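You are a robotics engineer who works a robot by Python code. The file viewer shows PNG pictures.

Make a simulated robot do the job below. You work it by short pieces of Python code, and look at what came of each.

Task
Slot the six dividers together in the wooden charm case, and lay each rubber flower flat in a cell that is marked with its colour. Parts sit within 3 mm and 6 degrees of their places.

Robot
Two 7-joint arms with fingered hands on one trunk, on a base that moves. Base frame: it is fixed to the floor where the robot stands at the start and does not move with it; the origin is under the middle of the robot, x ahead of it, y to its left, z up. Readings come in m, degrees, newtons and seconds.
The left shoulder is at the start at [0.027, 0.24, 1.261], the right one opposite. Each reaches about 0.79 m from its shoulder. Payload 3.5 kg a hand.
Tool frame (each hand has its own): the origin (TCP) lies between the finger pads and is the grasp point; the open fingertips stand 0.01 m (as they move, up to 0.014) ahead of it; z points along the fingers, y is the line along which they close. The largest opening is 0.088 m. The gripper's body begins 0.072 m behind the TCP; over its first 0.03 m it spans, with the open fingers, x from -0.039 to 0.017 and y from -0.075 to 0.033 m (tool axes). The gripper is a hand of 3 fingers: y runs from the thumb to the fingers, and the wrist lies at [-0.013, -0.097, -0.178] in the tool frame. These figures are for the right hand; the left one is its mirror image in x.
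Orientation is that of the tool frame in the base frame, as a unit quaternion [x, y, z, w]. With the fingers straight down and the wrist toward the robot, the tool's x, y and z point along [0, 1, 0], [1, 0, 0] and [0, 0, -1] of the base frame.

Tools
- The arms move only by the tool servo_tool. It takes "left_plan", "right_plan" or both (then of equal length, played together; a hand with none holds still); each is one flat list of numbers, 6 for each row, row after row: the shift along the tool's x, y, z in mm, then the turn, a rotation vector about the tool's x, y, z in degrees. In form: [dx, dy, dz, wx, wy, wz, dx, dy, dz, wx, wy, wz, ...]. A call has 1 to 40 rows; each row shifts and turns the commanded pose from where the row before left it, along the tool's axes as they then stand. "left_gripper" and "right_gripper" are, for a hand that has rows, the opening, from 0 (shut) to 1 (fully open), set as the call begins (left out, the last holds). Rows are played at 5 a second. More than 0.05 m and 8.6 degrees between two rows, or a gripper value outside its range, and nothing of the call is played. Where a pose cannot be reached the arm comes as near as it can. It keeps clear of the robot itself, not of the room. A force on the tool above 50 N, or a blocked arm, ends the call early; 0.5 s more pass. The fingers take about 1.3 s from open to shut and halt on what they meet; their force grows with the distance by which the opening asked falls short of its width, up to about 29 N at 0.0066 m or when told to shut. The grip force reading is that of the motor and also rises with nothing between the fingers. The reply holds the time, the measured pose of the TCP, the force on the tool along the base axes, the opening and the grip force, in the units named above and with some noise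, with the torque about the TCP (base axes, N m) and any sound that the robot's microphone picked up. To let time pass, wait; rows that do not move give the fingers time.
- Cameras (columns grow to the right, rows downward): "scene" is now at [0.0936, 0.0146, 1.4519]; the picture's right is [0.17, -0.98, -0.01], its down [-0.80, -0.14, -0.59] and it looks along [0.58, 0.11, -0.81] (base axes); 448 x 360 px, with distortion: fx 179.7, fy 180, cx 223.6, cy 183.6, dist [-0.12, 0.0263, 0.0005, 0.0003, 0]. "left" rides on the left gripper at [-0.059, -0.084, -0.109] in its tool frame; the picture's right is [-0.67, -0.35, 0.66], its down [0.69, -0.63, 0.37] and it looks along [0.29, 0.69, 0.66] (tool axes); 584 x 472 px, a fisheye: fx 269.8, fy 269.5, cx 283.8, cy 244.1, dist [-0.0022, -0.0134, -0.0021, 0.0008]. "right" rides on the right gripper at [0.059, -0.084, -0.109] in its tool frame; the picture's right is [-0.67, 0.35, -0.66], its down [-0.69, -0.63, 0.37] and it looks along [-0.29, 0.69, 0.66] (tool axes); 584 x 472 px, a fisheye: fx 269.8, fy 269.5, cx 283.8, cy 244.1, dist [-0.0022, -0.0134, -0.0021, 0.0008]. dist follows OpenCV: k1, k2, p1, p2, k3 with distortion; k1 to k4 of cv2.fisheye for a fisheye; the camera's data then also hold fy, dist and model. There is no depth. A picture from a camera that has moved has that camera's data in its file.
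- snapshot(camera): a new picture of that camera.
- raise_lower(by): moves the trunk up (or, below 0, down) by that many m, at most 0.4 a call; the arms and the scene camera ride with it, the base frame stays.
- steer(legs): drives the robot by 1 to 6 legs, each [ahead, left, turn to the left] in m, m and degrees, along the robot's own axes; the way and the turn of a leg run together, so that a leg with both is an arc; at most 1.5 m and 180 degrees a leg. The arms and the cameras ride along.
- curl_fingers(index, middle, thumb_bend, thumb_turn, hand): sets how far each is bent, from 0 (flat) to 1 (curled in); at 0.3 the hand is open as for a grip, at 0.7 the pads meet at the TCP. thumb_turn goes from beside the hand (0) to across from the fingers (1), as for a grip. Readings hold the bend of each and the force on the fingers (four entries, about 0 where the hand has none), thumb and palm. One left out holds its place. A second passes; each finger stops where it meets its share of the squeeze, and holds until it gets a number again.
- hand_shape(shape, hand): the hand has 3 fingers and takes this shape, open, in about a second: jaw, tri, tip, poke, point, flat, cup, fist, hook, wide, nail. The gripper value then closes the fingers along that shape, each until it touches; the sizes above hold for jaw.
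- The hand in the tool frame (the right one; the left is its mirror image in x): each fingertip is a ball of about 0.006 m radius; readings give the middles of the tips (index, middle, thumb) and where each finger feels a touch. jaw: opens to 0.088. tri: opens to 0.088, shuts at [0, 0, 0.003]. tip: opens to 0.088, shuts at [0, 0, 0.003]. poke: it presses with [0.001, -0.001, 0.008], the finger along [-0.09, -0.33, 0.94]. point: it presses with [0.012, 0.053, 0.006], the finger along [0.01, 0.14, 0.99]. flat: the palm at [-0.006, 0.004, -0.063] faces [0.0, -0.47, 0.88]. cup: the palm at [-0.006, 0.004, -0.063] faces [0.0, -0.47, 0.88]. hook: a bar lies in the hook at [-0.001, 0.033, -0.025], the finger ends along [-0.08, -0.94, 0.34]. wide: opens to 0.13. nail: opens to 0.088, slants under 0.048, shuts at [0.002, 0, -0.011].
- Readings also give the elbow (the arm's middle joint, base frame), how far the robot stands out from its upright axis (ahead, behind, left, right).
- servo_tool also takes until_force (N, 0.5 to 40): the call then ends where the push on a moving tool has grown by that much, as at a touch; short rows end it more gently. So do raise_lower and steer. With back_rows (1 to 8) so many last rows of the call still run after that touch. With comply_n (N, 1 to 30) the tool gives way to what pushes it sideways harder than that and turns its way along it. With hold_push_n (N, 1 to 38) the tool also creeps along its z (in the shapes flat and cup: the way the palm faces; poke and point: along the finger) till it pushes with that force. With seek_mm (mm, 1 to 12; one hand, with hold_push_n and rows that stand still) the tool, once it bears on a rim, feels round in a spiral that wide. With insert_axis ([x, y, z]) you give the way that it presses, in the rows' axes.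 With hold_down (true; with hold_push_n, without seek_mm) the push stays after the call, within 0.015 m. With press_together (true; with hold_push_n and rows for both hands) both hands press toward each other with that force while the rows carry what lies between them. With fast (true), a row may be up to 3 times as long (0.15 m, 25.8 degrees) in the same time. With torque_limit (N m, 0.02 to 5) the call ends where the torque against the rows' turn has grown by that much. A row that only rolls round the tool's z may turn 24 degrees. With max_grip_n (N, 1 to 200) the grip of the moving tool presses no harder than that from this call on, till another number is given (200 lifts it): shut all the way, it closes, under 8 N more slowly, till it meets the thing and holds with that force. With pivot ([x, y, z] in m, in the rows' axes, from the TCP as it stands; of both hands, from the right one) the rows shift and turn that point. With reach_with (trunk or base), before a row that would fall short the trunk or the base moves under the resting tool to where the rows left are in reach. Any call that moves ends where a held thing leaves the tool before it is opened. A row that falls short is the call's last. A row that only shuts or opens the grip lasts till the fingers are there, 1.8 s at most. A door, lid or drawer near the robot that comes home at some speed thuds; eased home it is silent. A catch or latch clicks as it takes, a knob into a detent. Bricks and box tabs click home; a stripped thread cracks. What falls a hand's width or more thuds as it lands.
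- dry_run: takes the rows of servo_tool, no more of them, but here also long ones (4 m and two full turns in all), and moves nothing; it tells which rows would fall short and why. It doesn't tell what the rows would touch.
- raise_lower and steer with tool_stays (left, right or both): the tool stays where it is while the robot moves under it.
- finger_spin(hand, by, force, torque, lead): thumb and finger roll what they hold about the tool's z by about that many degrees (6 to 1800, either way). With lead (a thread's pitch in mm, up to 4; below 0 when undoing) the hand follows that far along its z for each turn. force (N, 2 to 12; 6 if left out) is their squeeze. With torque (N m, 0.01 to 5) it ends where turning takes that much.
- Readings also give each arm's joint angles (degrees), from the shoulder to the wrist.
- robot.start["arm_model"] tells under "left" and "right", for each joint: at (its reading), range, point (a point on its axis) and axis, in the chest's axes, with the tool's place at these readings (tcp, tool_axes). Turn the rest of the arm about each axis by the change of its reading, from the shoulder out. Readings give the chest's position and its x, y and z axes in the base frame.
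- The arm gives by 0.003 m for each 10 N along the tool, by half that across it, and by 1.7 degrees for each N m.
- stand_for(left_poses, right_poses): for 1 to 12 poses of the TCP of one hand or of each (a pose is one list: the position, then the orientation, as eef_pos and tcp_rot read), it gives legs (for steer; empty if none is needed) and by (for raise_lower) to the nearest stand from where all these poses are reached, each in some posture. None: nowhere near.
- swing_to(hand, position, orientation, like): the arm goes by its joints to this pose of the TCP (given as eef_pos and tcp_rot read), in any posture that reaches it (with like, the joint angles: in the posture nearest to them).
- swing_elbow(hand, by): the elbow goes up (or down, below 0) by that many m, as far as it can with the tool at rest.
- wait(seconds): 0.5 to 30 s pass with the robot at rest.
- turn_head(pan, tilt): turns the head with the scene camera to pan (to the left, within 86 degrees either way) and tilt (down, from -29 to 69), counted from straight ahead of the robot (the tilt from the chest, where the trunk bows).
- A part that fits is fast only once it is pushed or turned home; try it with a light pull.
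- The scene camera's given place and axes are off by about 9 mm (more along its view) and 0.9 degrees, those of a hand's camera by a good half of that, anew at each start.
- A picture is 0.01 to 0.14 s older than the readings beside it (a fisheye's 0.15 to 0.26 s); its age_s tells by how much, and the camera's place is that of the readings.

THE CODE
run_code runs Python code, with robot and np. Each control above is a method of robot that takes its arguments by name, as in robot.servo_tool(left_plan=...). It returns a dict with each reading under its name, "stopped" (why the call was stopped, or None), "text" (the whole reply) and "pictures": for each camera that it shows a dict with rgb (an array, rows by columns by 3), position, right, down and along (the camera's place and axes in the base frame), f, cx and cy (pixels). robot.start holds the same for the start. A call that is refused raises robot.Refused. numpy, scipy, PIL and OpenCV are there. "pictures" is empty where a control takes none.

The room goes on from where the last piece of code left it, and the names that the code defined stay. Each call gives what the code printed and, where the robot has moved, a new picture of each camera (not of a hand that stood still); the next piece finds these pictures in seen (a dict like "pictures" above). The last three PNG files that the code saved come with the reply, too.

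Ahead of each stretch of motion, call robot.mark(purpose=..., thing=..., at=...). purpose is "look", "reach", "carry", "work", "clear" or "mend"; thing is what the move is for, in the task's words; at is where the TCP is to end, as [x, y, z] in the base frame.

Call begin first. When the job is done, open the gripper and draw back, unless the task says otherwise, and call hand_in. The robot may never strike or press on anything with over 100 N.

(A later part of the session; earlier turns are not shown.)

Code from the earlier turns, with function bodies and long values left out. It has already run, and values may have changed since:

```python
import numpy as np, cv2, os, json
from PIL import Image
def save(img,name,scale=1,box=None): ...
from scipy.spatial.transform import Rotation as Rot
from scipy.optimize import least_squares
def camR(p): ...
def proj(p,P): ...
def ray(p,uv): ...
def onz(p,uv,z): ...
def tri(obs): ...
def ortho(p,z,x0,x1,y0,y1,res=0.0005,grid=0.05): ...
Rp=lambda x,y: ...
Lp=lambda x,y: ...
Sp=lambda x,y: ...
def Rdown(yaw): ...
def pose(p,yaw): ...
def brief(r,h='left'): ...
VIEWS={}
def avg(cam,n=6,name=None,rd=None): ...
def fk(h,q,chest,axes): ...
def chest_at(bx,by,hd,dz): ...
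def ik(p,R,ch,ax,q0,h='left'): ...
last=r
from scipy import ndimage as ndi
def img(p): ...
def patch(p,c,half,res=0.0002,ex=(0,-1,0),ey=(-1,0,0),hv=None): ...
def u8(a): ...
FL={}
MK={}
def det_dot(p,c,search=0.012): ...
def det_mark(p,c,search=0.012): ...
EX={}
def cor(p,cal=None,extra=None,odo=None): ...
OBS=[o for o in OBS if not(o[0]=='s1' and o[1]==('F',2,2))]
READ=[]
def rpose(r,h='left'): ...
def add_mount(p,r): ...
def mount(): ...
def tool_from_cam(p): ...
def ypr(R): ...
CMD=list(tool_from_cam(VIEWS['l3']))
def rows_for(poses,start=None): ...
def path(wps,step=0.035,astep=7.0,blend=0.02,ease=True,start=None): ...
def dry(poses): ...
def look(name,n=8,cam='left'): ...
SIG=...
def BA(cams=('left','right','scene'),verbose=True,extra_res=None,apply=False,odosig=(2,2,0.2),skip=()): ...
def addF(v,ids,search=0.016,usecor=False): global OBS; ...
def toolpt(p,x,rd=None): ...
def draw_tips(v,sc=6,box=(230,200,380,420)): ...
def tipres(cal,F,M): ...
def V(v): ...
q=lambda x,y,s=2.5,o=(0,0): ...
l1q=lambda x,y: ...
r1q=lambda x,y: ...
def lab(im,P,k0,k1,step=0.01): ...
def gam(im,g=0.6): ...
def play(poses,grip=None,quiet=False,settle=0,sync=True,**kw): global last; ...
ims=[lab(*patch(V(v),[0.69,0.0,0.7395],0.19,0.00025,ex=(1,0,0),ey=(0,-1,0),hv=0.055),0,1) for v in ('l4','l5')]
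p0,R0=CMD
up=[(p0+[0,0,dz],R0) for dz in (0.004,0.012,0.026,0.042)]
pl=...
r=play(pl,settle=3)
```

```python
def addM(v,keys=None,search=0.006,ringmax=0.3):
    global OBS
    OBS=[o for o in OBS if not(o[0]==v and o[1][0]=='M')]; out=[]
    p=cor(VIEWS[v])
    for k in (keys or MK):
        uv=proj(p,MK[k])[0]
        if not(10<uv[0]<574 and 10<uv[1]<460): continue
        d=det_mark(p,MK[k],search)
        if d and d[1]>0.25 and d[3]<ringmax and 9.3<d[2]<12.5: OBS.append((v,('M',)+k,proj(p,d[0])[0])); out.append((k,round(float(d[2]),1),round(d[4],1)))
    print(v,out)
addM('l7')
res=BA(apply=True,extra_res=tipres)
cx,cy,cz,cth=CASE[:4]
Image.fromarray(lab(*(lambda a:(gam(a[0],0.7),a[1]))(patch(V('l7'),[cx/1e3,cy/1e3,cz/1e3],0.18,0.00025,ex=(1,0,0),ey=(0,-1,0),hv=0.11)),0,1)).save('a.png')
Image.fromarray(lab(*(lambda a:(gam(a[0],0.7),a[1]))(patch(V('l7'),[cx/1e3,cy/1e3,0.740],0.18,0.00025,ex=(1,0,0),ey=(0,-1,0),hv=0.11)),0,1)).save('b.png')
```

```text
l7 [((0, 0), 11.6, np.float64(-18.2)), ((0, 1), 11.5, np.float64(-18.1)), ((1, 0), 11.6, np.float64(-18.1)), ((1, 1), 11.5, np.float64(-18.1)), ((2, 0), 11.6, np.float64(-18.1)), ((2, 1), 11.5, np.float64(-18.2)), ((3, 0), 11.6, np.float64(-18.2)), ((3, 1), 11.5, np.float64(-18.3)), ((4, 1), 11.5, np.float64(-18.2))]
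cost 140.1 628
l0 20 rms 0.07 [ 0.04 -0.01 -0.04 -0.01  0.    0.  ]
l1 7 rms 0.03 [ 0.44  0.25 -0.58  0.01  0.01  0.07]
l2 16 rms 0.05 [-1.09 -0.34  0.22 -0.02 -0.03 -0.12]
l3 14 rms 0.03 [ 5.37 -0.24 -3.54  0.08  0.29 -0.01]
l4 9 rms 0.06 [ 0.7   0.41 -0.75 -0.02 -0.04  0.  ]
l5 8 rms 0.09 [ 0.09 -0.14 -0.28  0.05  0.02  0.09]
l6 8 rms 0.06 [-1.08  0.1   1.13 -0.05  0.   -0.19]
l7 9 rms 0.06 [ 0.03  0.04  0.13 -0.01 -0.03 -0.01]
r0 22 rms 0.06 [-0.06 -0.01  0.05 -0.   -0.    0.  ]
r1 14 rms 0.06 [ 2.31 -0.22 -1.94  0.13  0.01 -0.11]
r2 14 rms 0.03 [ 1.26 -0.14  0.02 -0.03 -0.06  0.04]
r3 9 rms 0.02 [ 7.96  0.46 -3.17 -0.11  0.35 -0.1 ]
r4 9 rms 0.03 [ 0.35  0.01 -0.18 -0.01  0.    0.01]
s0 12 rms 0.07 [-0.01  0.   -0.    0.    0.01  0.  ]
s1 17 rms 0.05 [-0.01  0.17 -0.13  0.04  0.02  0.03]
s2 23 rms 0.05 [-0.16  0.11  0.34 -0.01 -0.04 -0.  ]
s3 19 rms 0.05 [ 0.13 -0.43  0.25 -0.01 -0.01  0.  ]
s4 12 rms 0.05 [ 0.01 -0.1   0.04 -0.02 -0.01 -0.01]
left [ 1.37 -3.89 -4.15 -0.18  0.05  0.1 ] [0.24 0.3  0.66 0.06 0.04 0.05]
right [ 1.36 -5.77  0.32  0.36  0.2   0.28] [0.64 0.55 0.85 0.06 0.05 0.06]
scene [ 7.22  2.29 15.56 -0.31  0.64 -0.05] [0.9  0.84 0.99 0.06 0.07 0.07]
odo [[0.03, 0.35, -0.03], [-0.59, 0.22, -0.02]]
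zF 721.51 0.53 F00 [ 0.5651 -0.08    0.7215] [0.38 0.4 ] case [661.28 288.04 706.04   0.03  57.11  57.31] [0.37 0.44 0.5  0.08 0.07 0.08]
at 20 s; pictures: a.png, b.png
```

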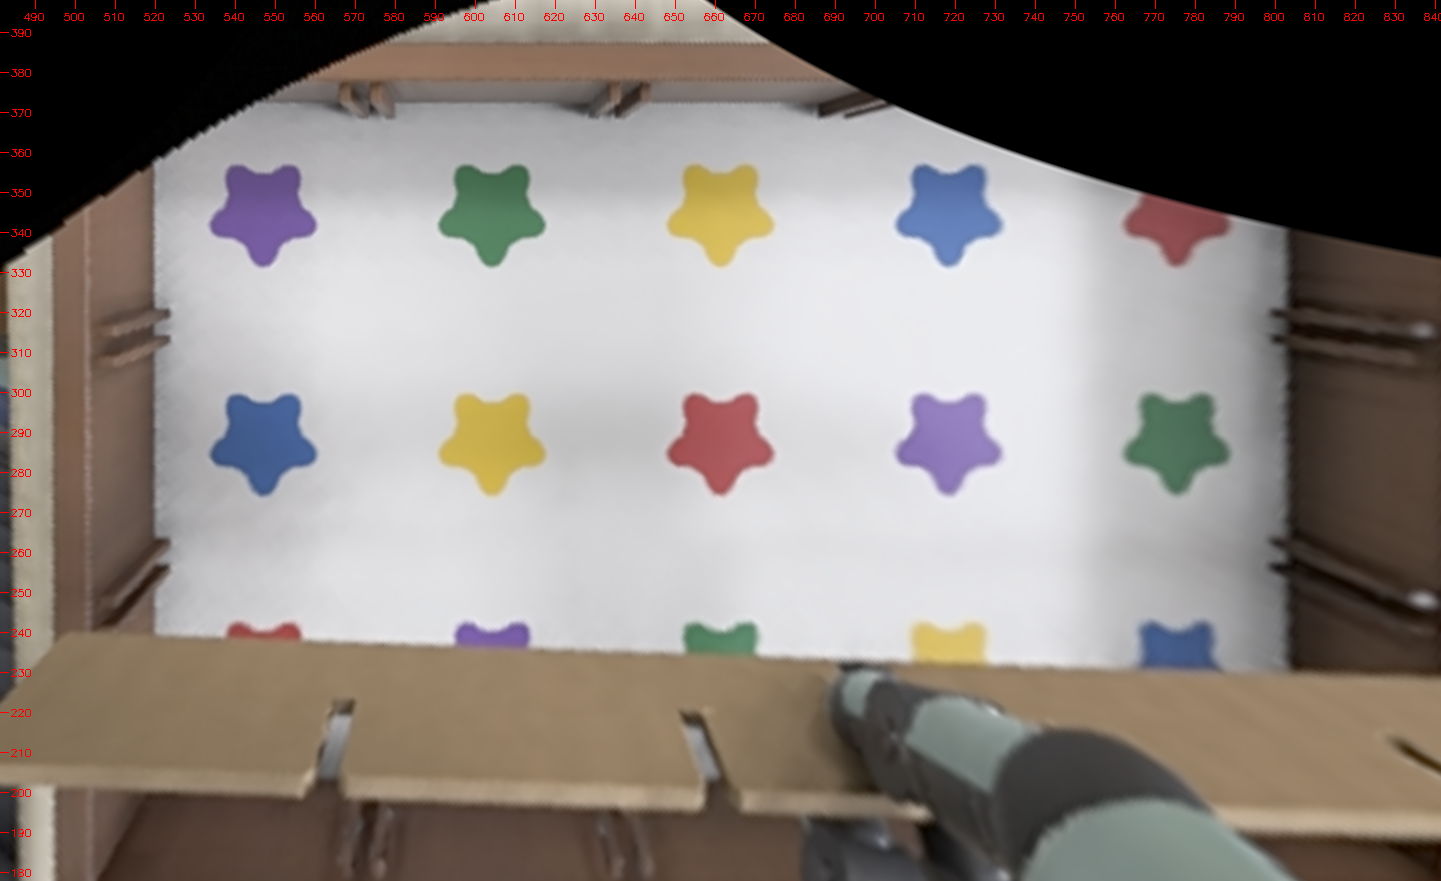

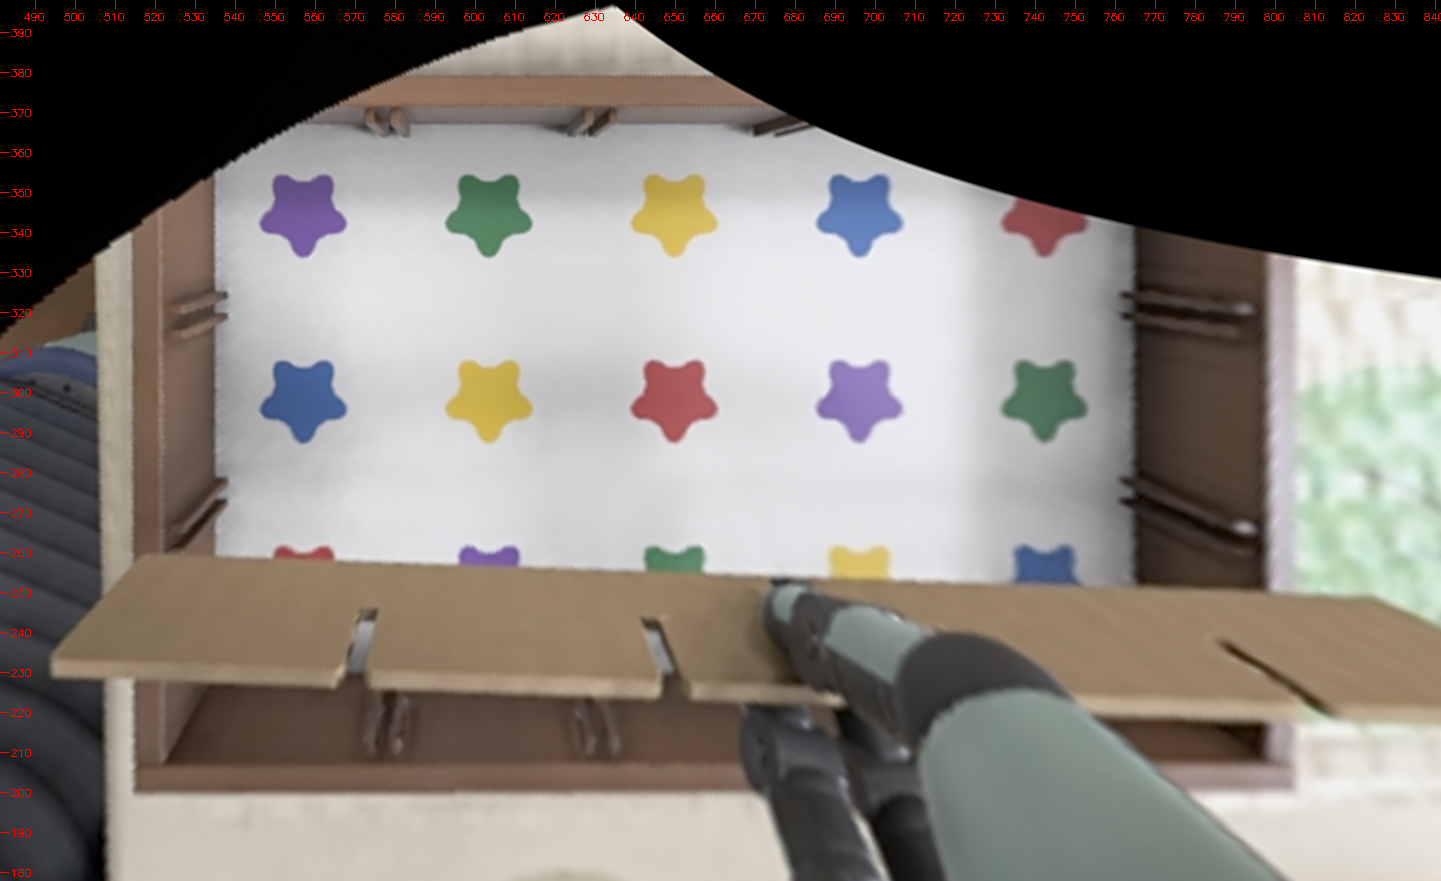

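```python
for v in ('l4','l5','l6','l7'): SIG[v]=(0.7,0.12)
def BAq(**k): return BA(apply=True,extra_res=tipres,**k)
SIG.update({'l0':(0.6,0.1),'r0':(0.6,0.1),'s0':(0.6,0.1),'s1':(0.7,0.1),'r4':(0.7,0.12),'s4':(0.6,0.1)})
res=BAq()
def find_edges(im,uv,nrm,k):
    s=np.arange(-k-1.5,k+1.51,0.25)
    prof=0
    tang=np.stack([-nrm[:,1],nrm[:,0]],1)
    for tt in (-1,0,1):
        pts=(uv[:,None,:]+s[None,:,None]*nrm[:,None,:]+tt*0.8*tang[:,None,:]).astype(np.float32)
        prof=prof+cv2.remap(im,pts[...,0],pts[...,1],cv2.INTER_CUBIC)/3
    g=np.linalg.norm(ndi.gaussian_filter1d(prof,2.0,axis=1,order=1),axis=2)*4
    gw=g*np.exp(-0.5*(s/(1.2*k))**2); gw[:,np.abs(s)>k]=0
    loc=np.zeros_like(g,bool); loc[:,1:-1]=(g[:,1:-1]>=g[:,:-2])&(g[:,1:-1]>=g[:,2:])
    i=np.clip((gw*loc).argmax(1),1,len(s)-2); a=np.arange(len(i))
    y0,y1,y2=g[a,i-1],g[a,i],g[a,i+1]
    off=s[i]+0.25*np.clip(0.5*(y0-y2)/(y0-2*y1+y2-1e-9),-1,1)
    return off,y1*((gw*loc).max(1)>0)
def edgefit(models,x0,prior=None,ks=(4,2.5,1.5,1.5),gmin=5,sig=0.25):
    """models: list of (viewfn(x)->camera, fn(x)->(points,tangents))"""
    x=np.array(x0,float)
    for k in ks:
        data=[]
        for pf,fn in models:
            p=pf(x) if callable(pf) else pf
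            P,Tn=fn(x); uv=proj(p,P); t=proj(p,P+Tn*1e-4)-uv; t/=np.linalg.norm(t,axis=1)[:,None]; n=np.stack([-t[:,1],t[:,0]],1)
            off,g=find_edges(img(p),uv,n,k)
            ok=(g>gmin)&(np.hypot(uv[:,0]-283.8,uv[:,1]-244.1)<288)&(uv[:,1]<468)&(uv[:,1]>3)
            data.append((uv+off[:,None]*n,n,ok,np.clip(g/20,0.3,1)))
        def f(x):
            out=[]
            for (pf,fn),(tg,n,ok,w) in zip(models,data):
                p=pf(x) if callable(pf) else pf
                out.append((((proj(p,fn(x)[0])-tg)*n).sum(1)*w)[ok]/sig)
            if prior is not None: out.append(prior(x))
            return np.concatenate(out)
        s=least_squares(f,x,loss='cauchy',f_scale=1.5); x=s.x
    sd=np.sqrt(np.diag(np.linalg.pinv(s.jac.T@s.jac)))
    return x,sd,np.median(np.abs(s.fun))*sig,data
def seg(a,b,n):
    a=np.array(a,float);b=np.array(b,float); t=np.linspace(0,1,n)[:,None]; d=(b-a)/np.linalg.norm(b-a)
    return a+t*(b-a),np.repeat(d[None],n,0)
def cat(ss): return np.concatenate([s[0] for s in ss]),np.concatenate([s[1] for s in ss])
DIM=dict(L=281.7,H=29.0,t=3.0,p=57.15,sw=4.2,Ls=167.4)
def long_edges(L,H,t,p,sw,hide=(-22,62),bottom=True,ends=True):
    # local: u length, v toward camera, w up, origin at middle of the bottom
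    ss=[]; sl=np.array([-1.5,-.5,.5,1.5])*p
    br=[-L/2]+list(sl)+[L/2]
    for i in range(5):
        a,b=br[i]+6,br[i+1]-6
        ss+=[seg([a,-t/2,H],[b,-t/2,H],10),seg([a,t/2,H],[b,t/2,H],10)]
        if bottom: ss.append(seg([a,t/2,0],[b,t/2,0],10))
    if ends:
        for s_ in (-1,1): ss.append(seg([s_*L/2,t/2,5],[s_*L/2,t/2,H-3],14))
    for c in sl:
        for s_ in (-1,1): ss.append(seg([c+s_*sw/2,t/2,H-12],[c+s_*sw/2,t/2,H-4],5))
    return cat(ss)
def T_of(x): return np.array(x[:3])*1e-3,Rot.from_euler('ZYX',x[3:6],degrees=True).as_matrix()
def place(PT,x,keep=None):
    P,Tn=PT; t,R=T_of(x)
    if keep is not None: P,Tn=P[keep],Tn[keep]
    return P*1e-3@R.T+t,Tn@R.T
def overlay(p,P,box=(150,100,520,420),sc=4,data=None,g=0.75):
    im=gam(cv2.resize(img(p)[box[1]:box[3],box[0]:box[2]],None,fx=sc,fy=sc,interpolation=cv2.INTER_CUBIC),g)
    for u in proj(p,P): cv2.circle(im,tuple(np.round(((u-box[:2]+.5)*sc-.5)*16).astype(int)),16,(255,0,0),-1,cv2.LINE_AA,4)
    if data is not None:
        for u in data[0][data[2]]: cv2.circle(im,tuple(np.round(((u-box[:2]+.5)*sc-.5)*16).astype(int)),12,(0,255,0),-1,cv2.LINE_AA,4)
    return im
P_=long_edges(DIM['L'],DIM['H'],DIM['t'],DIM['p'],DIM['sw'])[0]
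keepL=~(((P_[:,2]>10)&(P_[:,0]>-14)&(P_[:,0]<48))|((P_[:,2]<10)&(P_[:,0]>5)&(P_[:,0]<50)))
v7=V('l7')
# start from corner picks
cor_uv=np.array([q(1171,300),q(1196,385),q(418,977),q(492,987),q(1158,293)]); cor_P=np.array([[-140.8,1.5,29],[-140.8,1.5,0],[140.8,1.5,29],[140.8,1.5,0],[-140.8,-1.5,29]])
s=least_squares(lambda x:np.concatenate([(proj(v7,place((cor_P,cor_P),x)[0])-cor_uv).ravel(),[x[5]/5]]),[662,259,752,0,0,0]); print(s.x.round(2),s.fun.round(1))
fn=lambda x:place(long_edges(x[6],x[7],x[8],CASE[4]/2+CASE[5]/2,x[9]),x,keepL)
x,sd,m,data=edgefit([(v7,fn)],list(s.x)+[281.7,29,3,4.2],prior=lambda x:np.array([(x[7]-29)/0.5,(x[8]-3)/0.2]))
print(x.round(2),sd.round(2),m)
Image.fromarray(overlay(v7,fn(x)[0],data=data[0])).save('a.png')
t,R=T_of(x); Image.fromarray(gam(patch(v7,t+R@[0,0.0015,0.0145],0.15,0.0002,ex=R[:,0],ey=-R[:,2],hv=0.025)[0],0.8)).save('b.png')
```

```text
cost 85.8 628
l0 20 rms 0.06 [-0.02 -0.14 -0.11 -0.04  0.01 -0.02]
l1 7 rms 0.03 [ 0.26  0.03 -0.44 -0.01  0.02  0.06]
l2 16 rms 0.05 [-1.21 -0.66  0.47  0.   -0.01 -0.11]
l3 14 rms 0.03 [ 5.16 -0.69 -3.34  0.1   0.31  0.  ]
l4 9 rms 0.05 [ 0.63  0.53 -0.78 -0.05 -0.01 -0.01]
l5 8 rms 0.05 [-0.16 -0.32 -0.16  0.09  0.07  0.13]
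l6 8 rms 0.03 [-1.33  0.22  1.47 -0.03 -0.02 -0.2 ]
l7 9 rms 0.04 [ 0.09 -0.1   0.64 -0.09 -0.06 -0.04]
r0 22 rms 0.06 [-1.    0.16  1.02 -0.08  0.    0.03]
r1 14 rms 0.05 [ 1.58 -0.28 -1.12  0.09  0.01 -0.07]
r2 14 rms 0.03 [ 0.78  0.13  0.79 -0.09 -0.04  0.08]
r3 9 rms 0.02 [ 7.45  0.61 -2.49 -0.14  0.37 -0.07]
r4 9 rms 0.02 [-0.07  0.07 -0.03  0.01 -0.01  0.05]
s0 12 rms 0.07 [-0.12  0.02  0.   -0.    0.02  0.01]
s1 17 rms 0.05 [ 0.03  0.27 -0.46  0.05  0.02  0.01]
s2 23 rms 0.05 [-0.07  0.08  0.25 -0.   -0.03 -0.  ]
s3 19 rms 0.05 [ 0.14 -0.59  0.23 -0.    0.    0.  ]
s4 12 rms 0.05 [-0.03 -0.12  0.05 -0.04 -0.   -0.01]
left [ 1.2  -3.3  -3.56 -0.28  0.01  0.  ] [0.28 0.41 0.94 0.1  0.07 0.1 ]
right [ 0.24 -5.66  1.1   0.45  0.18  0.11] [1.07 0.9  1.19 0.11 0.09 0.12]
scene [ 6.16  2.47 16.   -0.32  0.56 -0.17] [1.21 1.08 1.55 0.08 0.1  0.13]
odo [[0.9, 0.51, -0.02], [-0.46, 0.1, -0.02]]
zF 721.32 0.81 F00 [ 0.5653 -0.0798  0.7213] [0.63 0.66] case [661.91 287.36 706.35  -0.14  57.05  57.25] [0.82 0.81 0.84 0.14 0.14 0.14]
[663.94 258.83 751.65  -1.78  -0.58   2.26] [-0.3 -0.7 -0.5  0.7  0.5  0.1 -0.4 -0.1  0.7  0.1  0.5]
[664.54 259.93 752.73  -2.    -0.3    3.24 280.94  29.82   3.27   3.85] [0.06 0.16 0.27 0.03 0.05 0.39 0.3  0.29 0.06 0.13] 0.09244025111910875
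at 20 s; pictures: a.png, b.png
```

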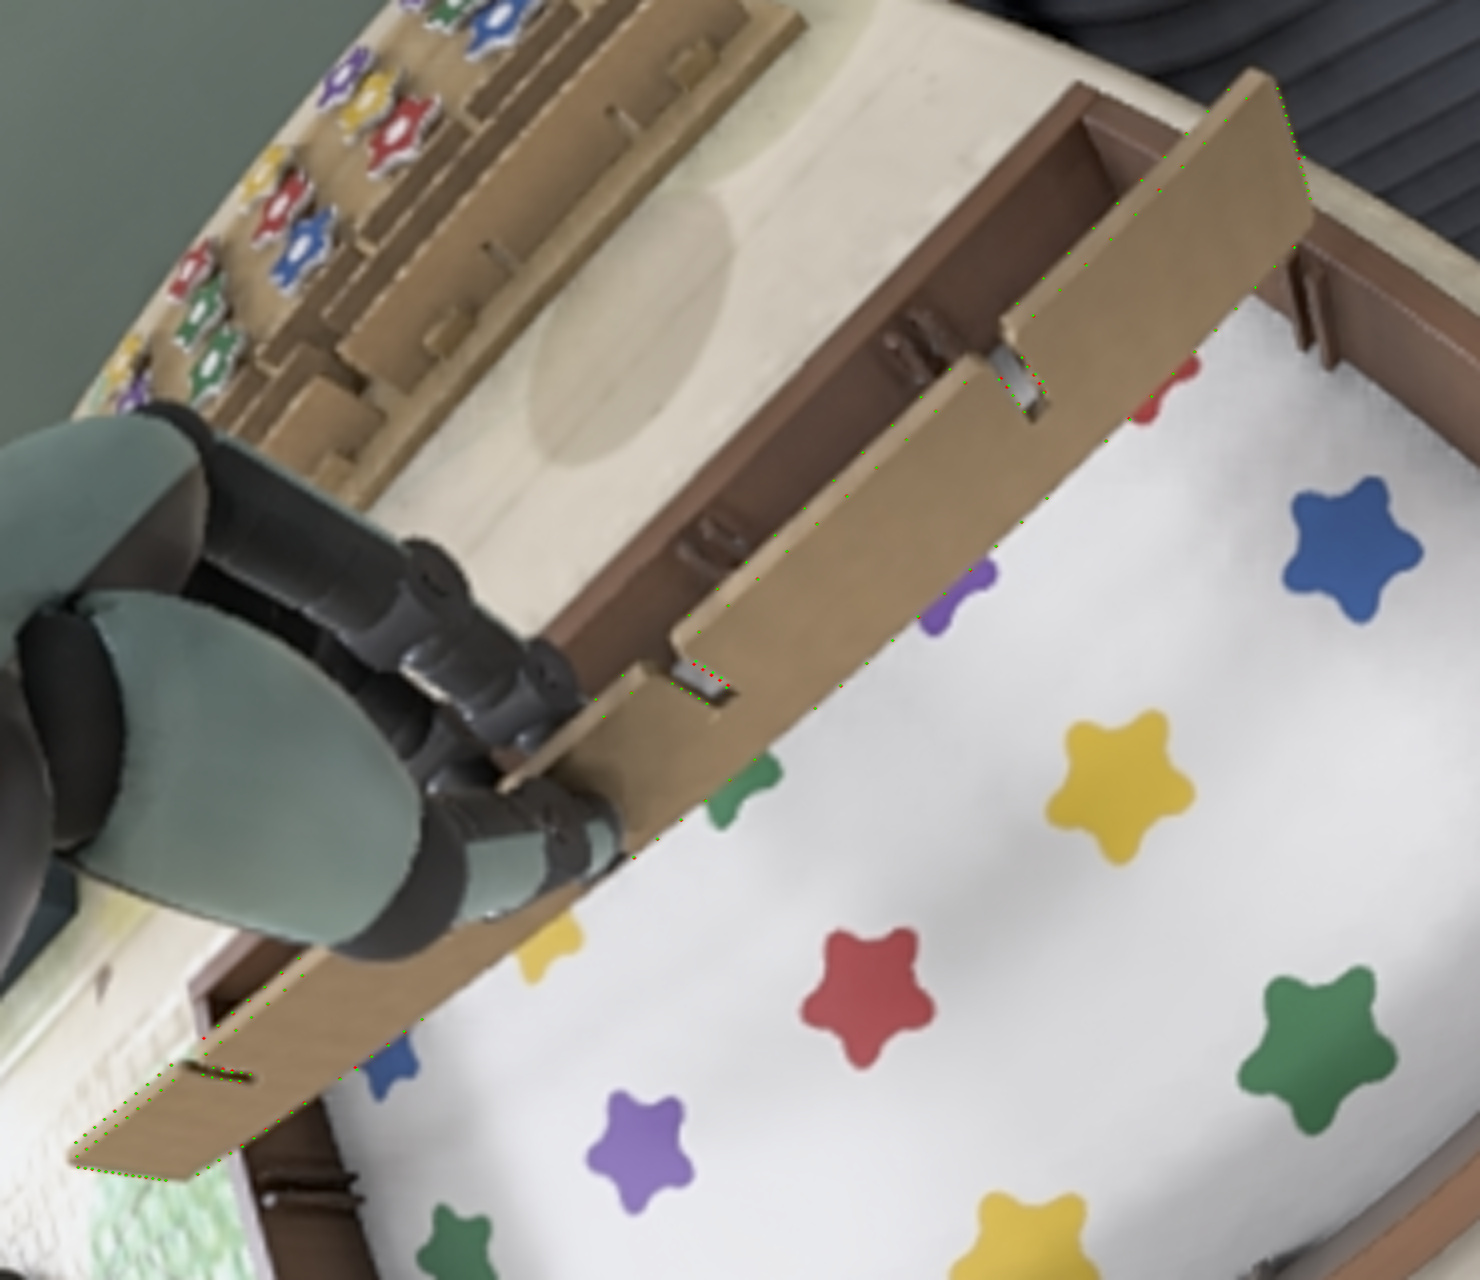

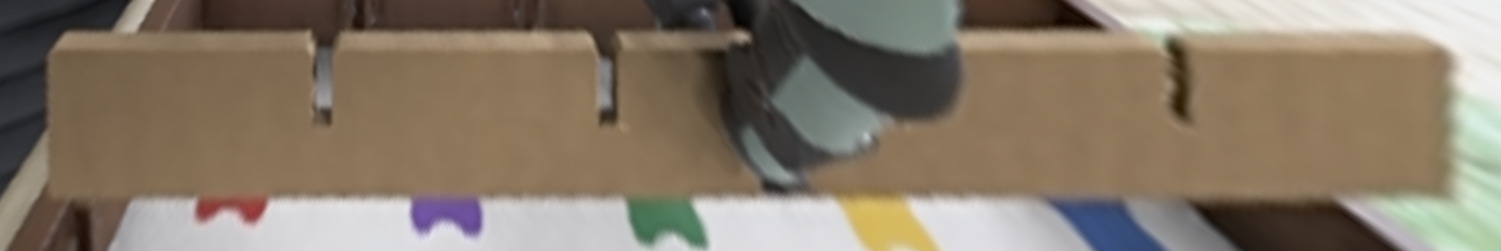

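```python
pp=(CASE[4]+CASE[5])/2
def fnL2(x): return place(long_edges(x[6],x[7],x[8],x[10],x[9]),[x[0],x[1],x[2],x[3],0,x[5]])
P_=long_edges(281,29,3,57.15,4)[0]
x2,sd,m,data=edgefit([(V(v),fnL2) for v in ('l4','l5','l6')],[692,-2,708.5,1,0,0,281,29,3,4,57],prior=lambda x:np.array([x[4]/0.01,x[5]/1.0]),ks=(3,2,1.5,1.5))
print('long2',x2.round(2),sd.round(2),m)
Image.fromarray(overlay(V('l6'),fnL2(x2)[0],box=(160,110,540,440),data=data[2])).save('a.png')
def case_edges(Li,Wi,Hw,tw,parts):
    ss=[]
    a,b=Li/2,Wi/2
    if 'floor' in parts:
        for y0,y1 in ((-20,20),(36,66)): ss+=[seg([-a,y0,0],[-a,y1,0],8)]
        ss+=[seg([a,-20,0],[a,20,0],10),seg([a,-50,0],[a,-36,0],4),seg([-a,-45,0],[-a,-36,0],3),seg([-76,b,0],[-38,b,0],8),seg([-20,b,0],[15,b,0],8)]
    if 'top' in parts:
        ss+=[seg([-a,-20,Hw],[-a,50,Hw],12),seg([-a-tw,-20,Hw],[-a-tw,50,Hw],12),seg([a,-30,Hw],[a,40,Hw],12),seg([a+tw,-30,Hw],[a+tw,40,Hw],12),
             seg([-135,-b,Hw],[0,-b,Hw],15),seg([-135,-b-tw,Hw],[0,-b-tw,Hw],15),seg([-70,b,Hw],[-5,b,Hw],10),seg([-70,b+tw,Hw],[-5,b+tw,Hw],10)]
    return cat(ss)
fc=lambda x:place(case_edges(x[4],x[5],x[6],x[7],('floor','top')),[x[0],x[1],x[2],x[3],0,0])
xc,sd,m,data=edgefit([(v7,fc)],[CASE[0],CASE[1],CASE[2],CASE[3],283,169,30,7.5],prior=lambda x:np.array([(x[2]-CASE[2])/0.01]))
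print('case',xc.round(2),sd.round(2),m,CASE.round(2))
Image.fromarray(overlay(v7,fc(xc)[0],box=(180,100,584,472),data=data[0])).save('b.png')
```

```text
long2 [692.47  -2.13 708.47   1.    -0.     0.1  282.03  29.82   3.12   3.31  56.99] [0.1  0.13 0.33 0.01 0.01 0.21 0.43 0.29 0.02 0.08 0.09] 0.08457853448124086
case [662.05 287.47 706.35  -0.07 282.54 168.43  30.41   7.71] [0.05 0.07 0.01 0.05 0.13 0.13 0.11 0.07] 0.1347401870000268 [661.91 287.36 706.35  -0.14  57.05  57.25]
at 20 s; pictures: a.png, b.png
```

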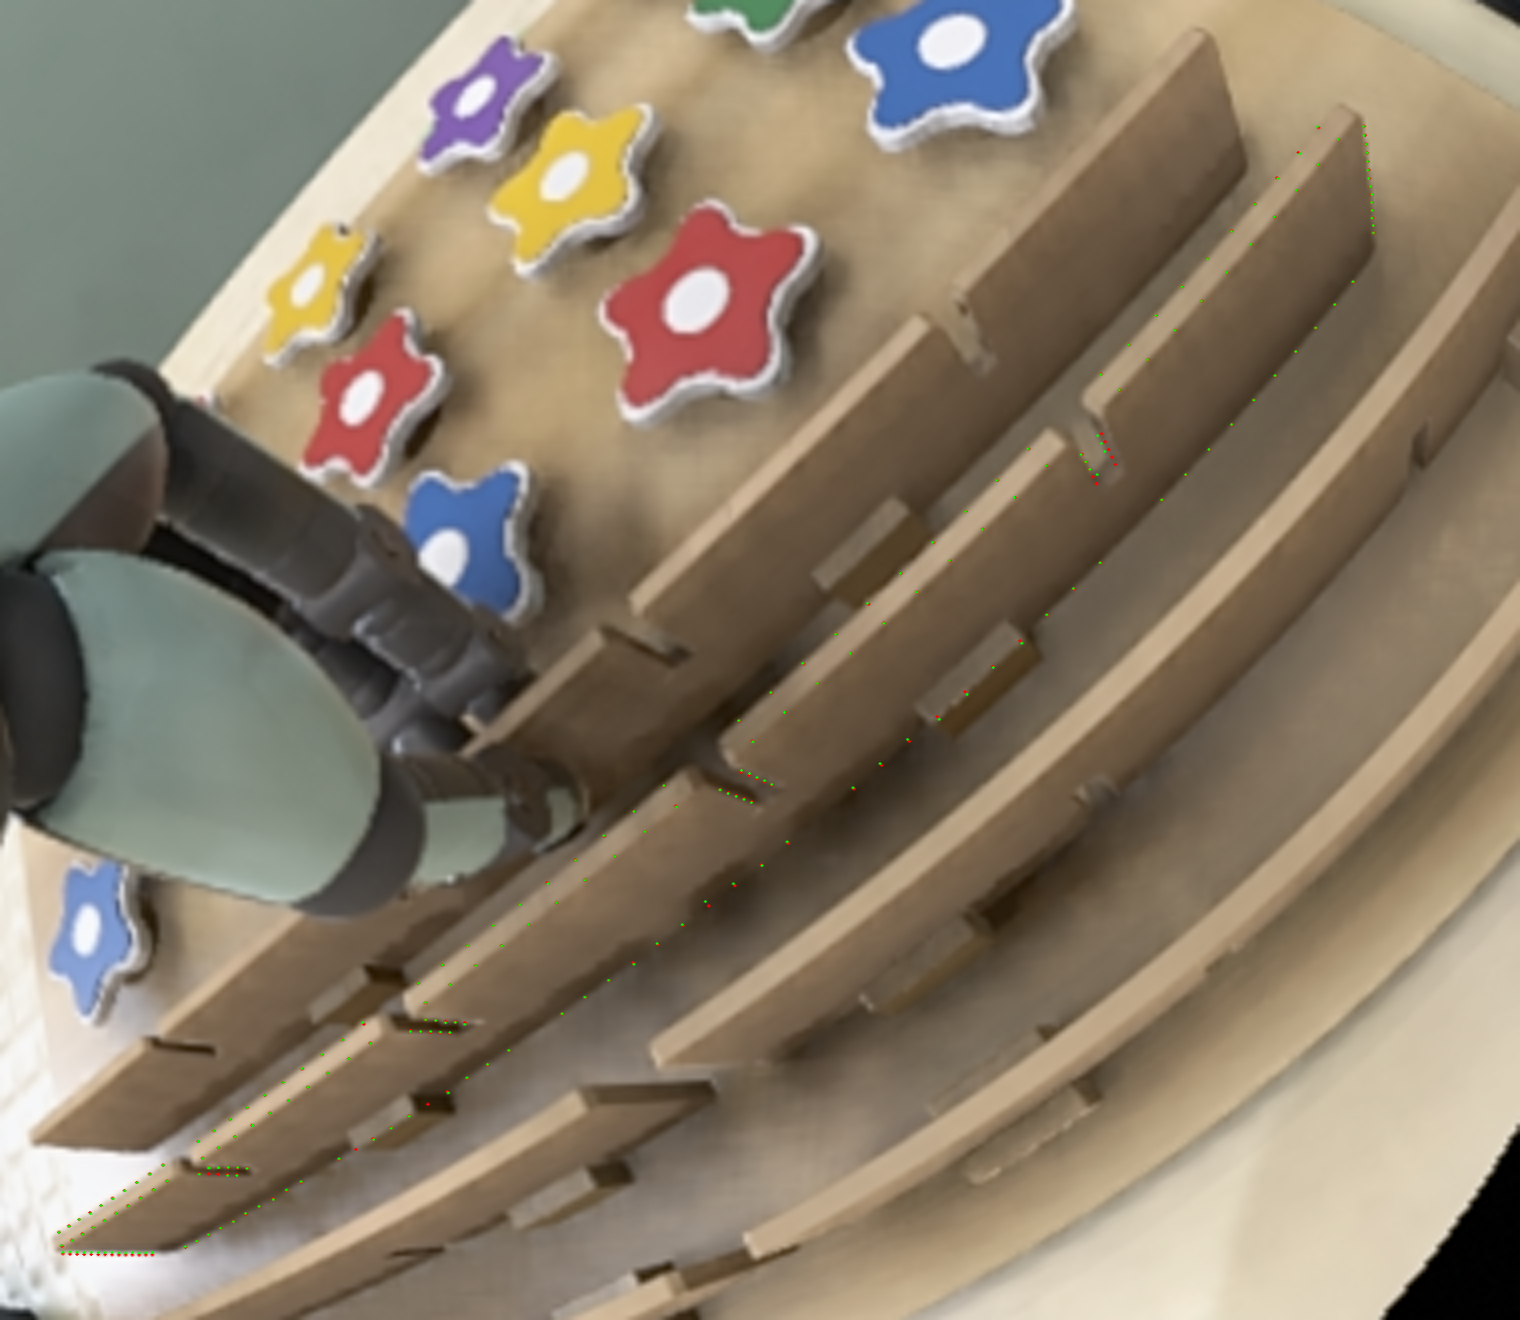

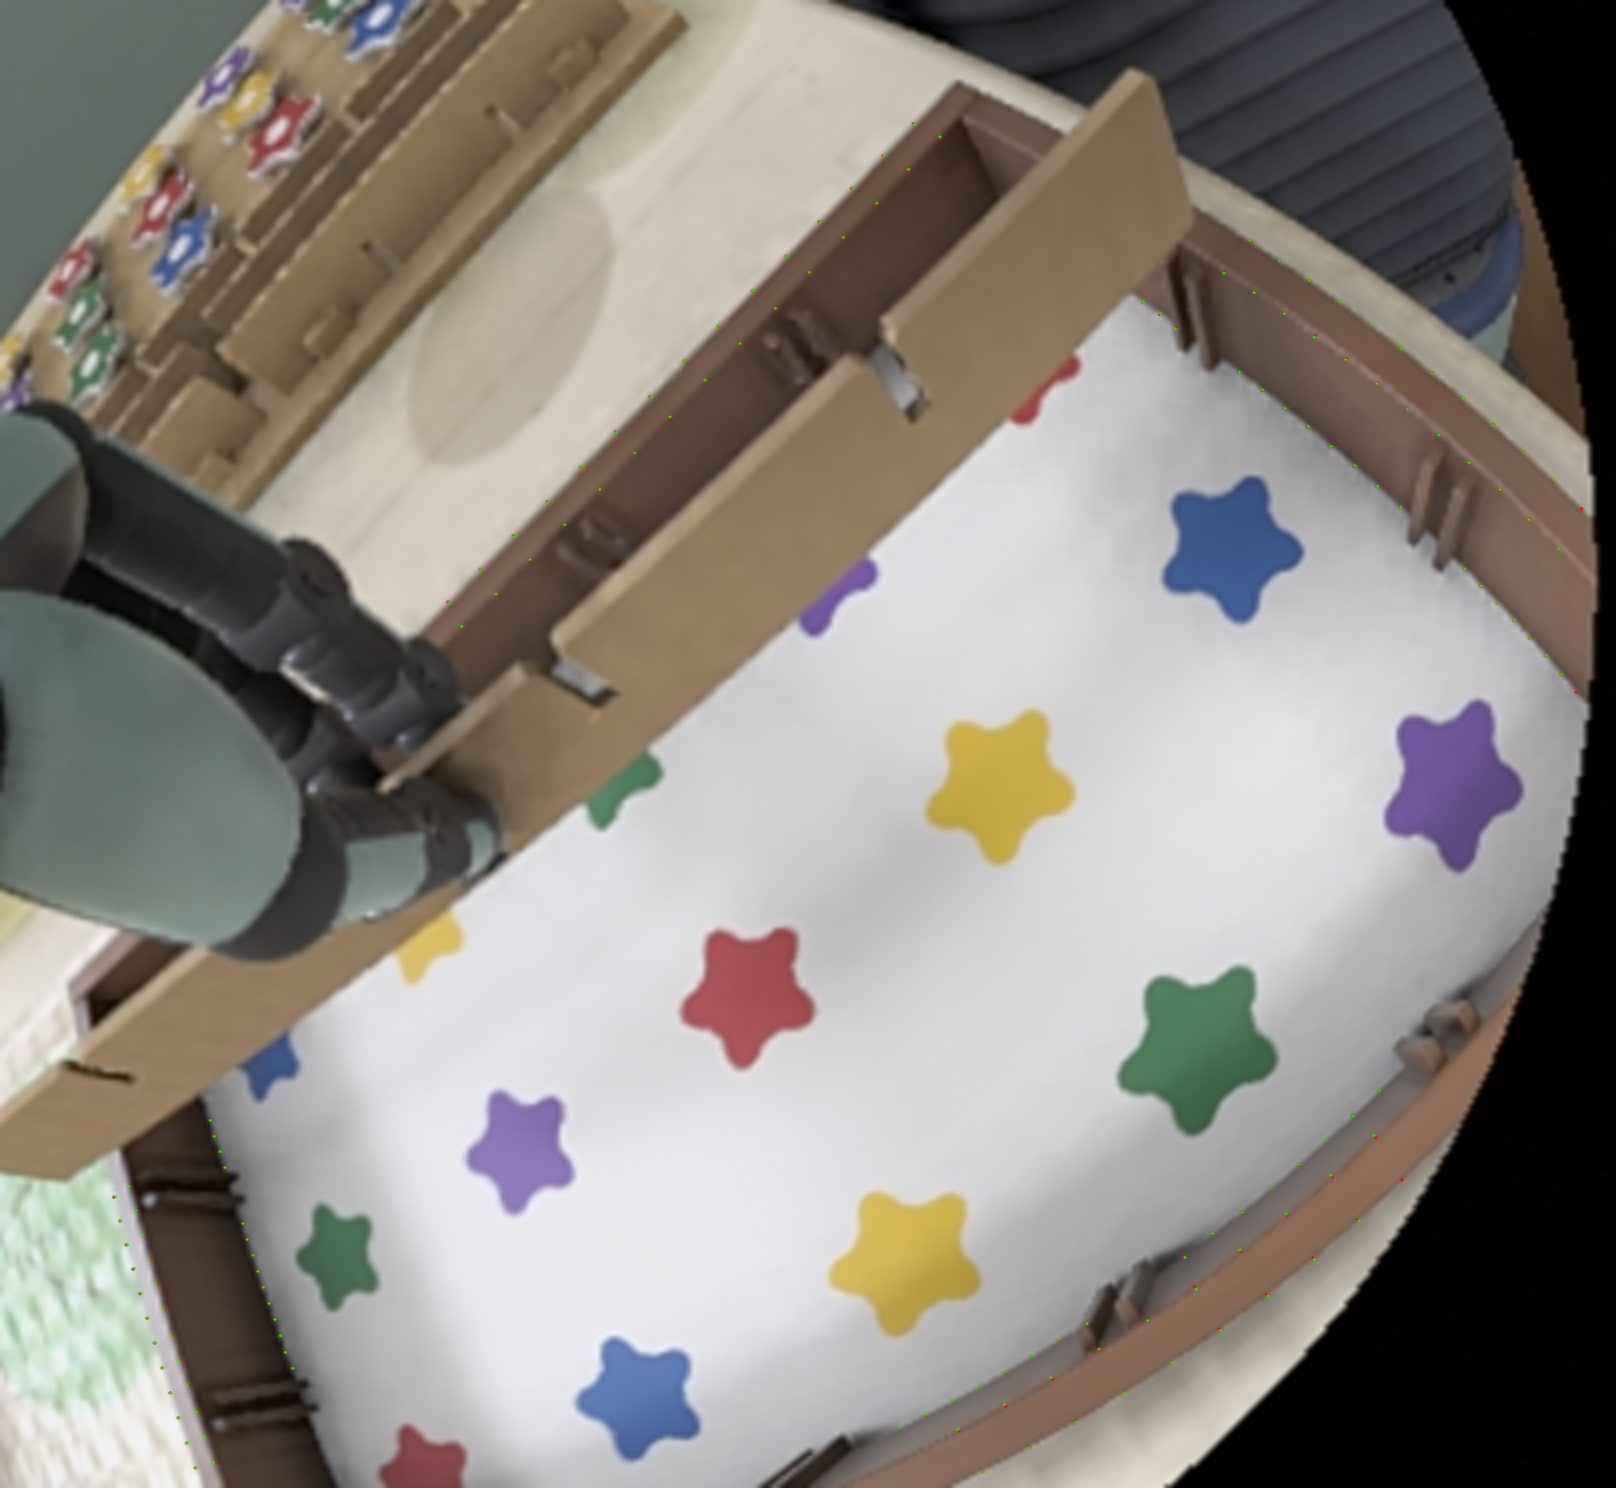

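```python
DIM.update(L=281.3,H=29.6,t=3.1,p=57.15,sw=3.8,Ls=167.2)
CC=np.array([662.0,287.4,706.35,-0.1])
def casept(u,v,w=0):
    c,s=np.cos(np.radians(CC[3])),np.sin(np.radians(CC[3])); return np.array([CC[0]+c*u-s*v,CC[1]+s*u+c*v,CC[2]+w])
def locate(v,marks=True,fl=None,keys=None,verbose=True):
    """per-view pose correction from the known marks / flower dots"""
    global OBS
    p=cor(VIEWS[v]); ob=[]
    if marks:
        for k in (keys or MK):
            uv=proj(p,MK[k])[0]
            if np.hypot(uv[0]-283.8,uv[1]-244.1)>280 or uv[1]>460 or uv[1]<10: continue
            d=det_mark(p,MK[k],0.005)
            if d and d[1]>0.25 and d[3]<0.3 and 11.1<d[2]<12.0 and abs(d[4]+18.1)<2: ob.append((('M',)+k,MK[k],proj(p,d[0])[0]))
    for k in (fl or []):
        d=det_dot(p,FL[k],0.004)
        if d and d[1]>25 and 6.0<d[2]<7.0: ob.append((('F',)+k,FL[k],proj(p,d[0])[0]))
    if not ob: EX[v]=np.zeros(6); print('no landmarks'); return
    X=np.array([o[1] for o in ob]); U=np.array([o[2] for o in ob])
    f=lambda e:np.concatenate([((proj(cor(VIEWS[v],extra=e),X)-U)/0.1).ravel(),e/np.array([.8]*3+[.15]*3)])
    s=least_squares(f,np.zeros(6),loss='soft_l1',f_scale=2); EX[v]=s.x; SIG[v]=(0.7,0.12)
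    OBS=[o for o in OBS if o[0]!=v]+[(v,o[0],o[2]) for o in ob]
    if verbose: print(v,'n',len(ob),'extra',s.x.round(2),'rms %.2f'%(0.1*np.sqrt((s.fun[:-6]**2).mean())))
def toolV(v):
    P,R=tool_from_cam(VIEWS[v]); e=EX.get(v,np.zeros(6)); c=np.asarray(VIEWS[v]['position']); Q=Rot.from_rotvec(np.radians(e[3:])).as_matrix()
    return Q@(P-c)+c+e[:3]*1e-3,Q@R
def x_of(t,R): return np.concatenate([t*1e3,Rot.from_matrix(R).as_euler('ZYX',degrees=True)])
def inhand(v,x):
    P,R=toolV(v); t,Q=T_of(x); return R.T@(t-P),R.T@Q
def from_hand(v,G):
    P,R=toolV(v); return x_of(P+R@G[0],R@G[1])
def tool_for(G,x):
    t,Q=T_of(x); R=Q@G[1].T; return t-R@G[0],R
def fit_long(v,x0,bottom=True,ends=True,ks=(3,2,1.5,1.5),show=None):
    E=long_edges(DIM['L'],DIM['H'],DIM['t'],DIM['p'],DIM['sw'],bottom=bottom,ends=ends); P_=E[0]
    keep=~(((P_[:,2]>10)&(P_[:,0]>-14)&(P_[:,0]<48))|((P_[:,2]<10)&(P_[:,0]>5)&(P_[:,0]<50)))
    fn=lambda x:place(E,x,keep)
    x,sd,m,data=edgefit([(V(v),fn)],x0,prior=lambda x:np.array([(x[5]-x0[5])/3]),ks=ks)
    print(v,'divider',x.round(2),sd.round(2),round(m,2))
    if show: Image.fromarray(overlay(V(v),fn(x)[0],data=data[0])).save(show)
    return x
xd=fit_long('l7',x[:6]); G=inhand('l7',xd)
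CMD[:]=toolV('l7')
tg=list(casept(0,-DIM['p']/2,32.5))+[CC[3],0,0]
pl=path([tool_for(G,tg)],step=0.006,astep=1.5)
print(pl[-1][0],ypr(pl[-1][1]))
r=play(pl,settle=3)
look('l8',12); locate('l8'); xd=fit_long('l8',from_hand('l8',G),show='a.png'); print('off',(xd-tg).round(2))
G2=inhand('l8',xd); print(x_of(*G).round(2),x_of(*G2).round(2))
```

```text
l7 divider [664.61 260.08 752.85  -1.99  -0.31   3.7 ] [0.04 0.04 0.06 0.02 0.04 0.1 ] 0.12
[0.66155535 0.2587695  0.76082724] [-88.26566231  -3.82567722  -0.14163893]
t 21.5 act [661.  260.  758.8] [-88.36  -3.82  -0.07] err [-0.6  1.2 -2.1] rd-act [-1.  -0.2  1.3] F [-0.2, 0.7, 0.4] w 0.0 g 14.1 stop None
l8 n 7 extra [ 0.21 -0.3   0.98 -0.07 -0.08 -0.07] rms 0.04
l8 divider [660.82 263.53 740.14   0.68  -0.14   5.45] [0.07 0.13 0.15 0.07 0.08 0.28] 0.45
off [-1.13  4.71  1.29  0.78 -0.14  5.45]
[   0.45   -1.51   21.92    1.83    0.02 -176.17] [  -0.29   -5.38   19.49    0.9     0.06 -170.67]
at 22 s; pictures: scene, left, a.png
```

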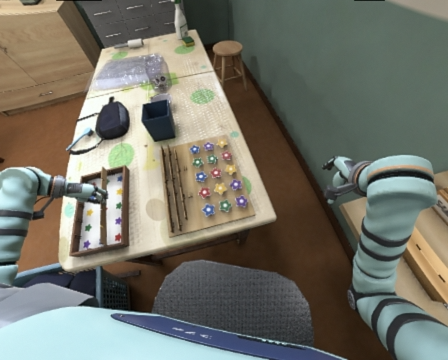

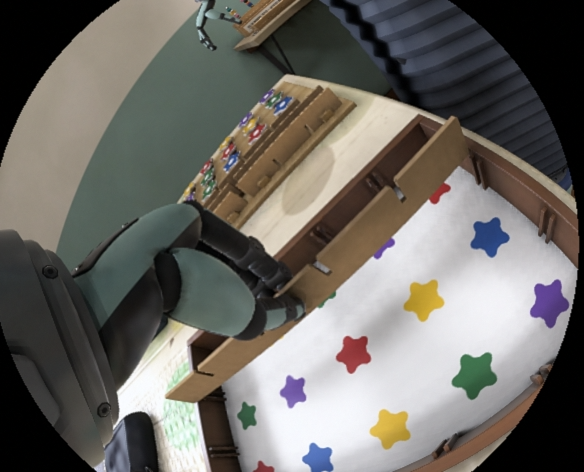

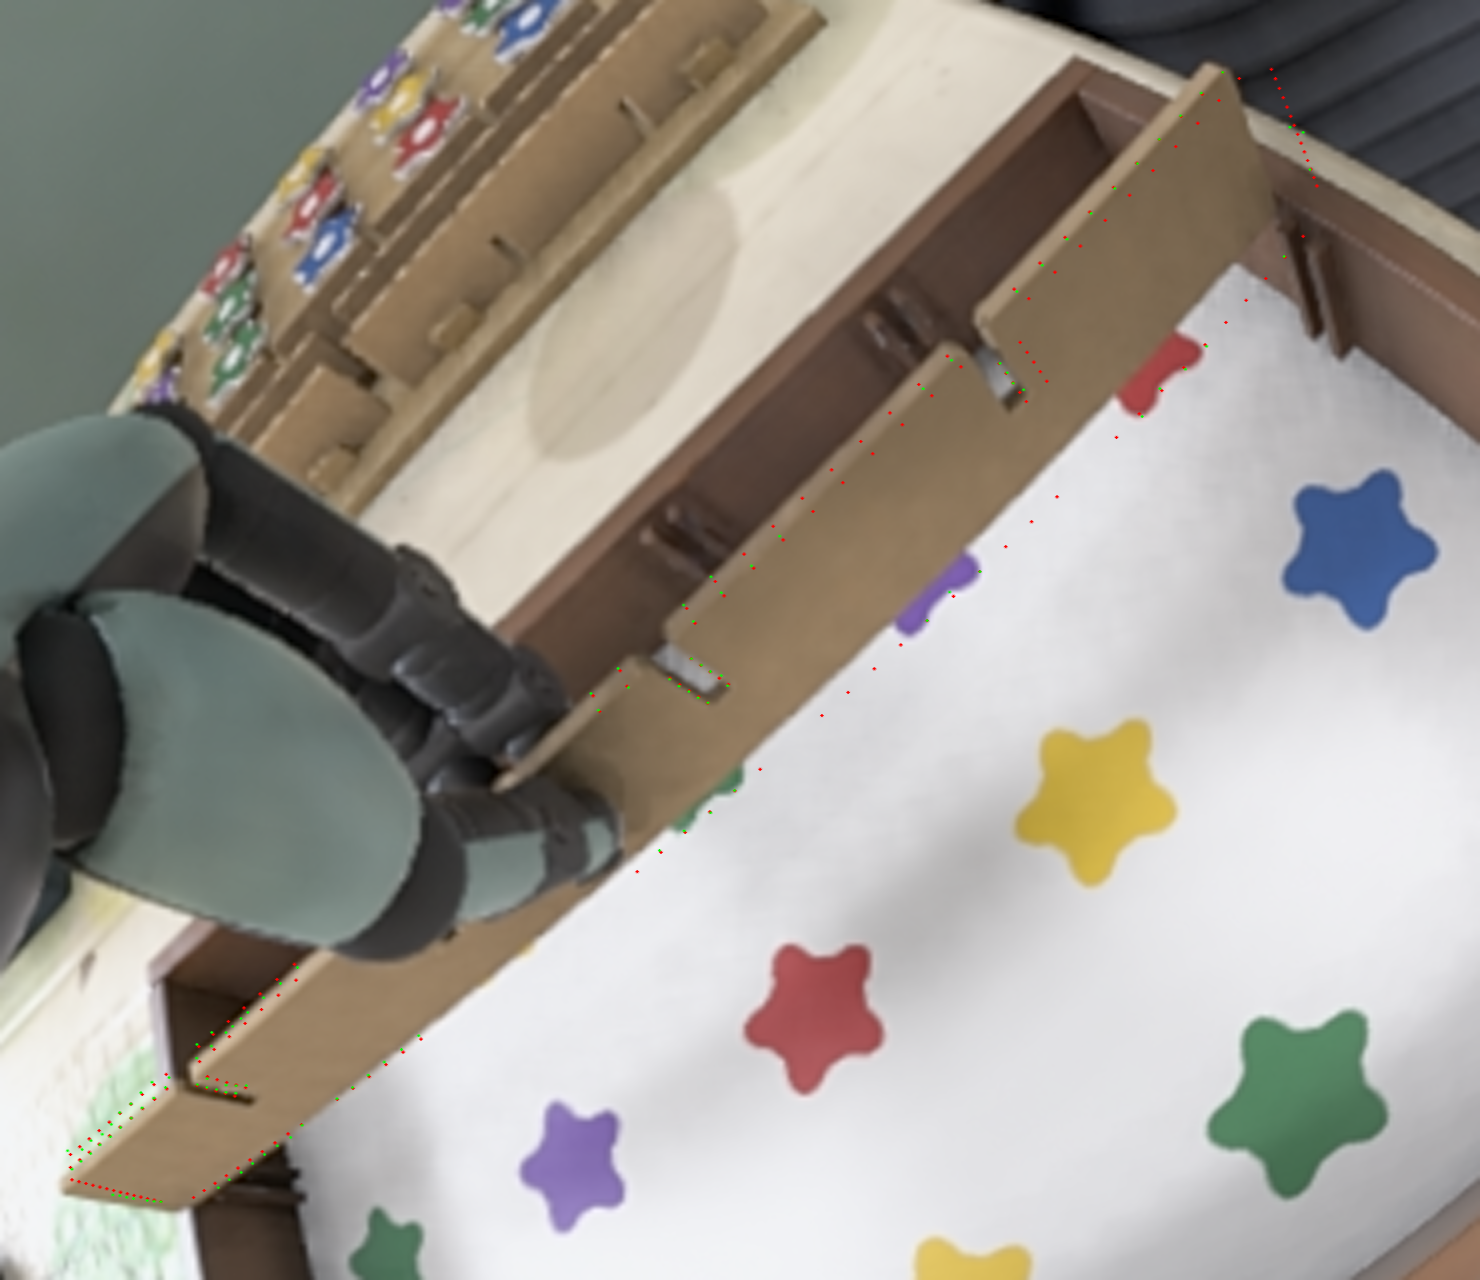

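```python
for rr in READ[-3:]: print(rr['time'],rr['left_fingertips'],rr['left_finger forces'],rr['left_bend'],rr['left_torque'],rr['left_ft_force'])
o4=lambda x,y:q(x,y,4,(150,100))
def init_corners(v,uvs,Ps,x0):
    Ps=np.array(Ps,float)
    s=least_squares(lambda x:np.concatenate([(proj(V(v),place((Ps,Ps),x)[0])-np.array(uvs)).ravel(),[(x[5]-x0[5])/5]]),x0); print(s.x.round(2),s.fun.round(1)); return s.x
h=DIM['L']/2
x0=init_corners('l8',[o4(1228,70),o4(1277,215),o4(62,1190),o4(185,1210)],[[-h,1.5,29.6],[-h,1.5,0],[h,1.5,29.6],[h,1.5,0]],tg)
xd=fit_long('l8',x0,show='a.png'); print('off',(xd-tg).round(2)); G2=inhand('l8',xd); print(x_of(*G).round(2),x_of(*G2).round(2))
```

```text
16.1 [[-0.0074, 0.0045, 0.0043], [0.0086, 0.005, 0.0028], [-0.0008, -0.0056, 0.0017]] [8.6, 4.0, 0.0, 0.1, 12.2, 0.1] [0.7, 0.7, 0.7, 1.0] [-0.01, -0.01, 0.02] [0.9, 0.2, -0.1]
20.0 [[-0.0049, 0.0038, 0.0034], [0.01, 0.0047, 0.0032], [-0.0008, -0.0056, 0.0017]] [8.9, 4.0, 0.0, 0.0, 13.0, 0.0] [0.7, 0.7, 0.7, 1.0] [-0.02, 0.0, -0.02] [0.1, 0.3, 0.0]
21.5 [[-0.0049, 0.0038, 0.0034], [0.01, 0.0047, 0.0032], [-0.0008, -0.0056, 0.0017]] [8.9, 4.1, 0.0, 0.1, 12.9, 0.0] [0.7, 0.7, 0.7, 1.0] [-0.02, -0.02, -0.01] [-0.2, 0.7, 0.4]
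[661.96 258.52 736.27   3.05  -1.31   0.94] [-0.   0.1  0.  -0.1  0.4 -0.  -0.5  0.   0.2]
l8 divider [662.65 259.64 738.01   2.9   -0.94   1.22] [0.05 0.06 0.07 0.03 0.04 0.1 ] 0.1
off [ 0.7   0.82 -0.84  3.   -0.94  1.22]
[   0.45   -1.51   21.92    1.83    0.02 -176.17] [   1.44   -1.59   21.88   -1.26    1.01 -174.9 ]
at 22 s; pictures: a.png
```

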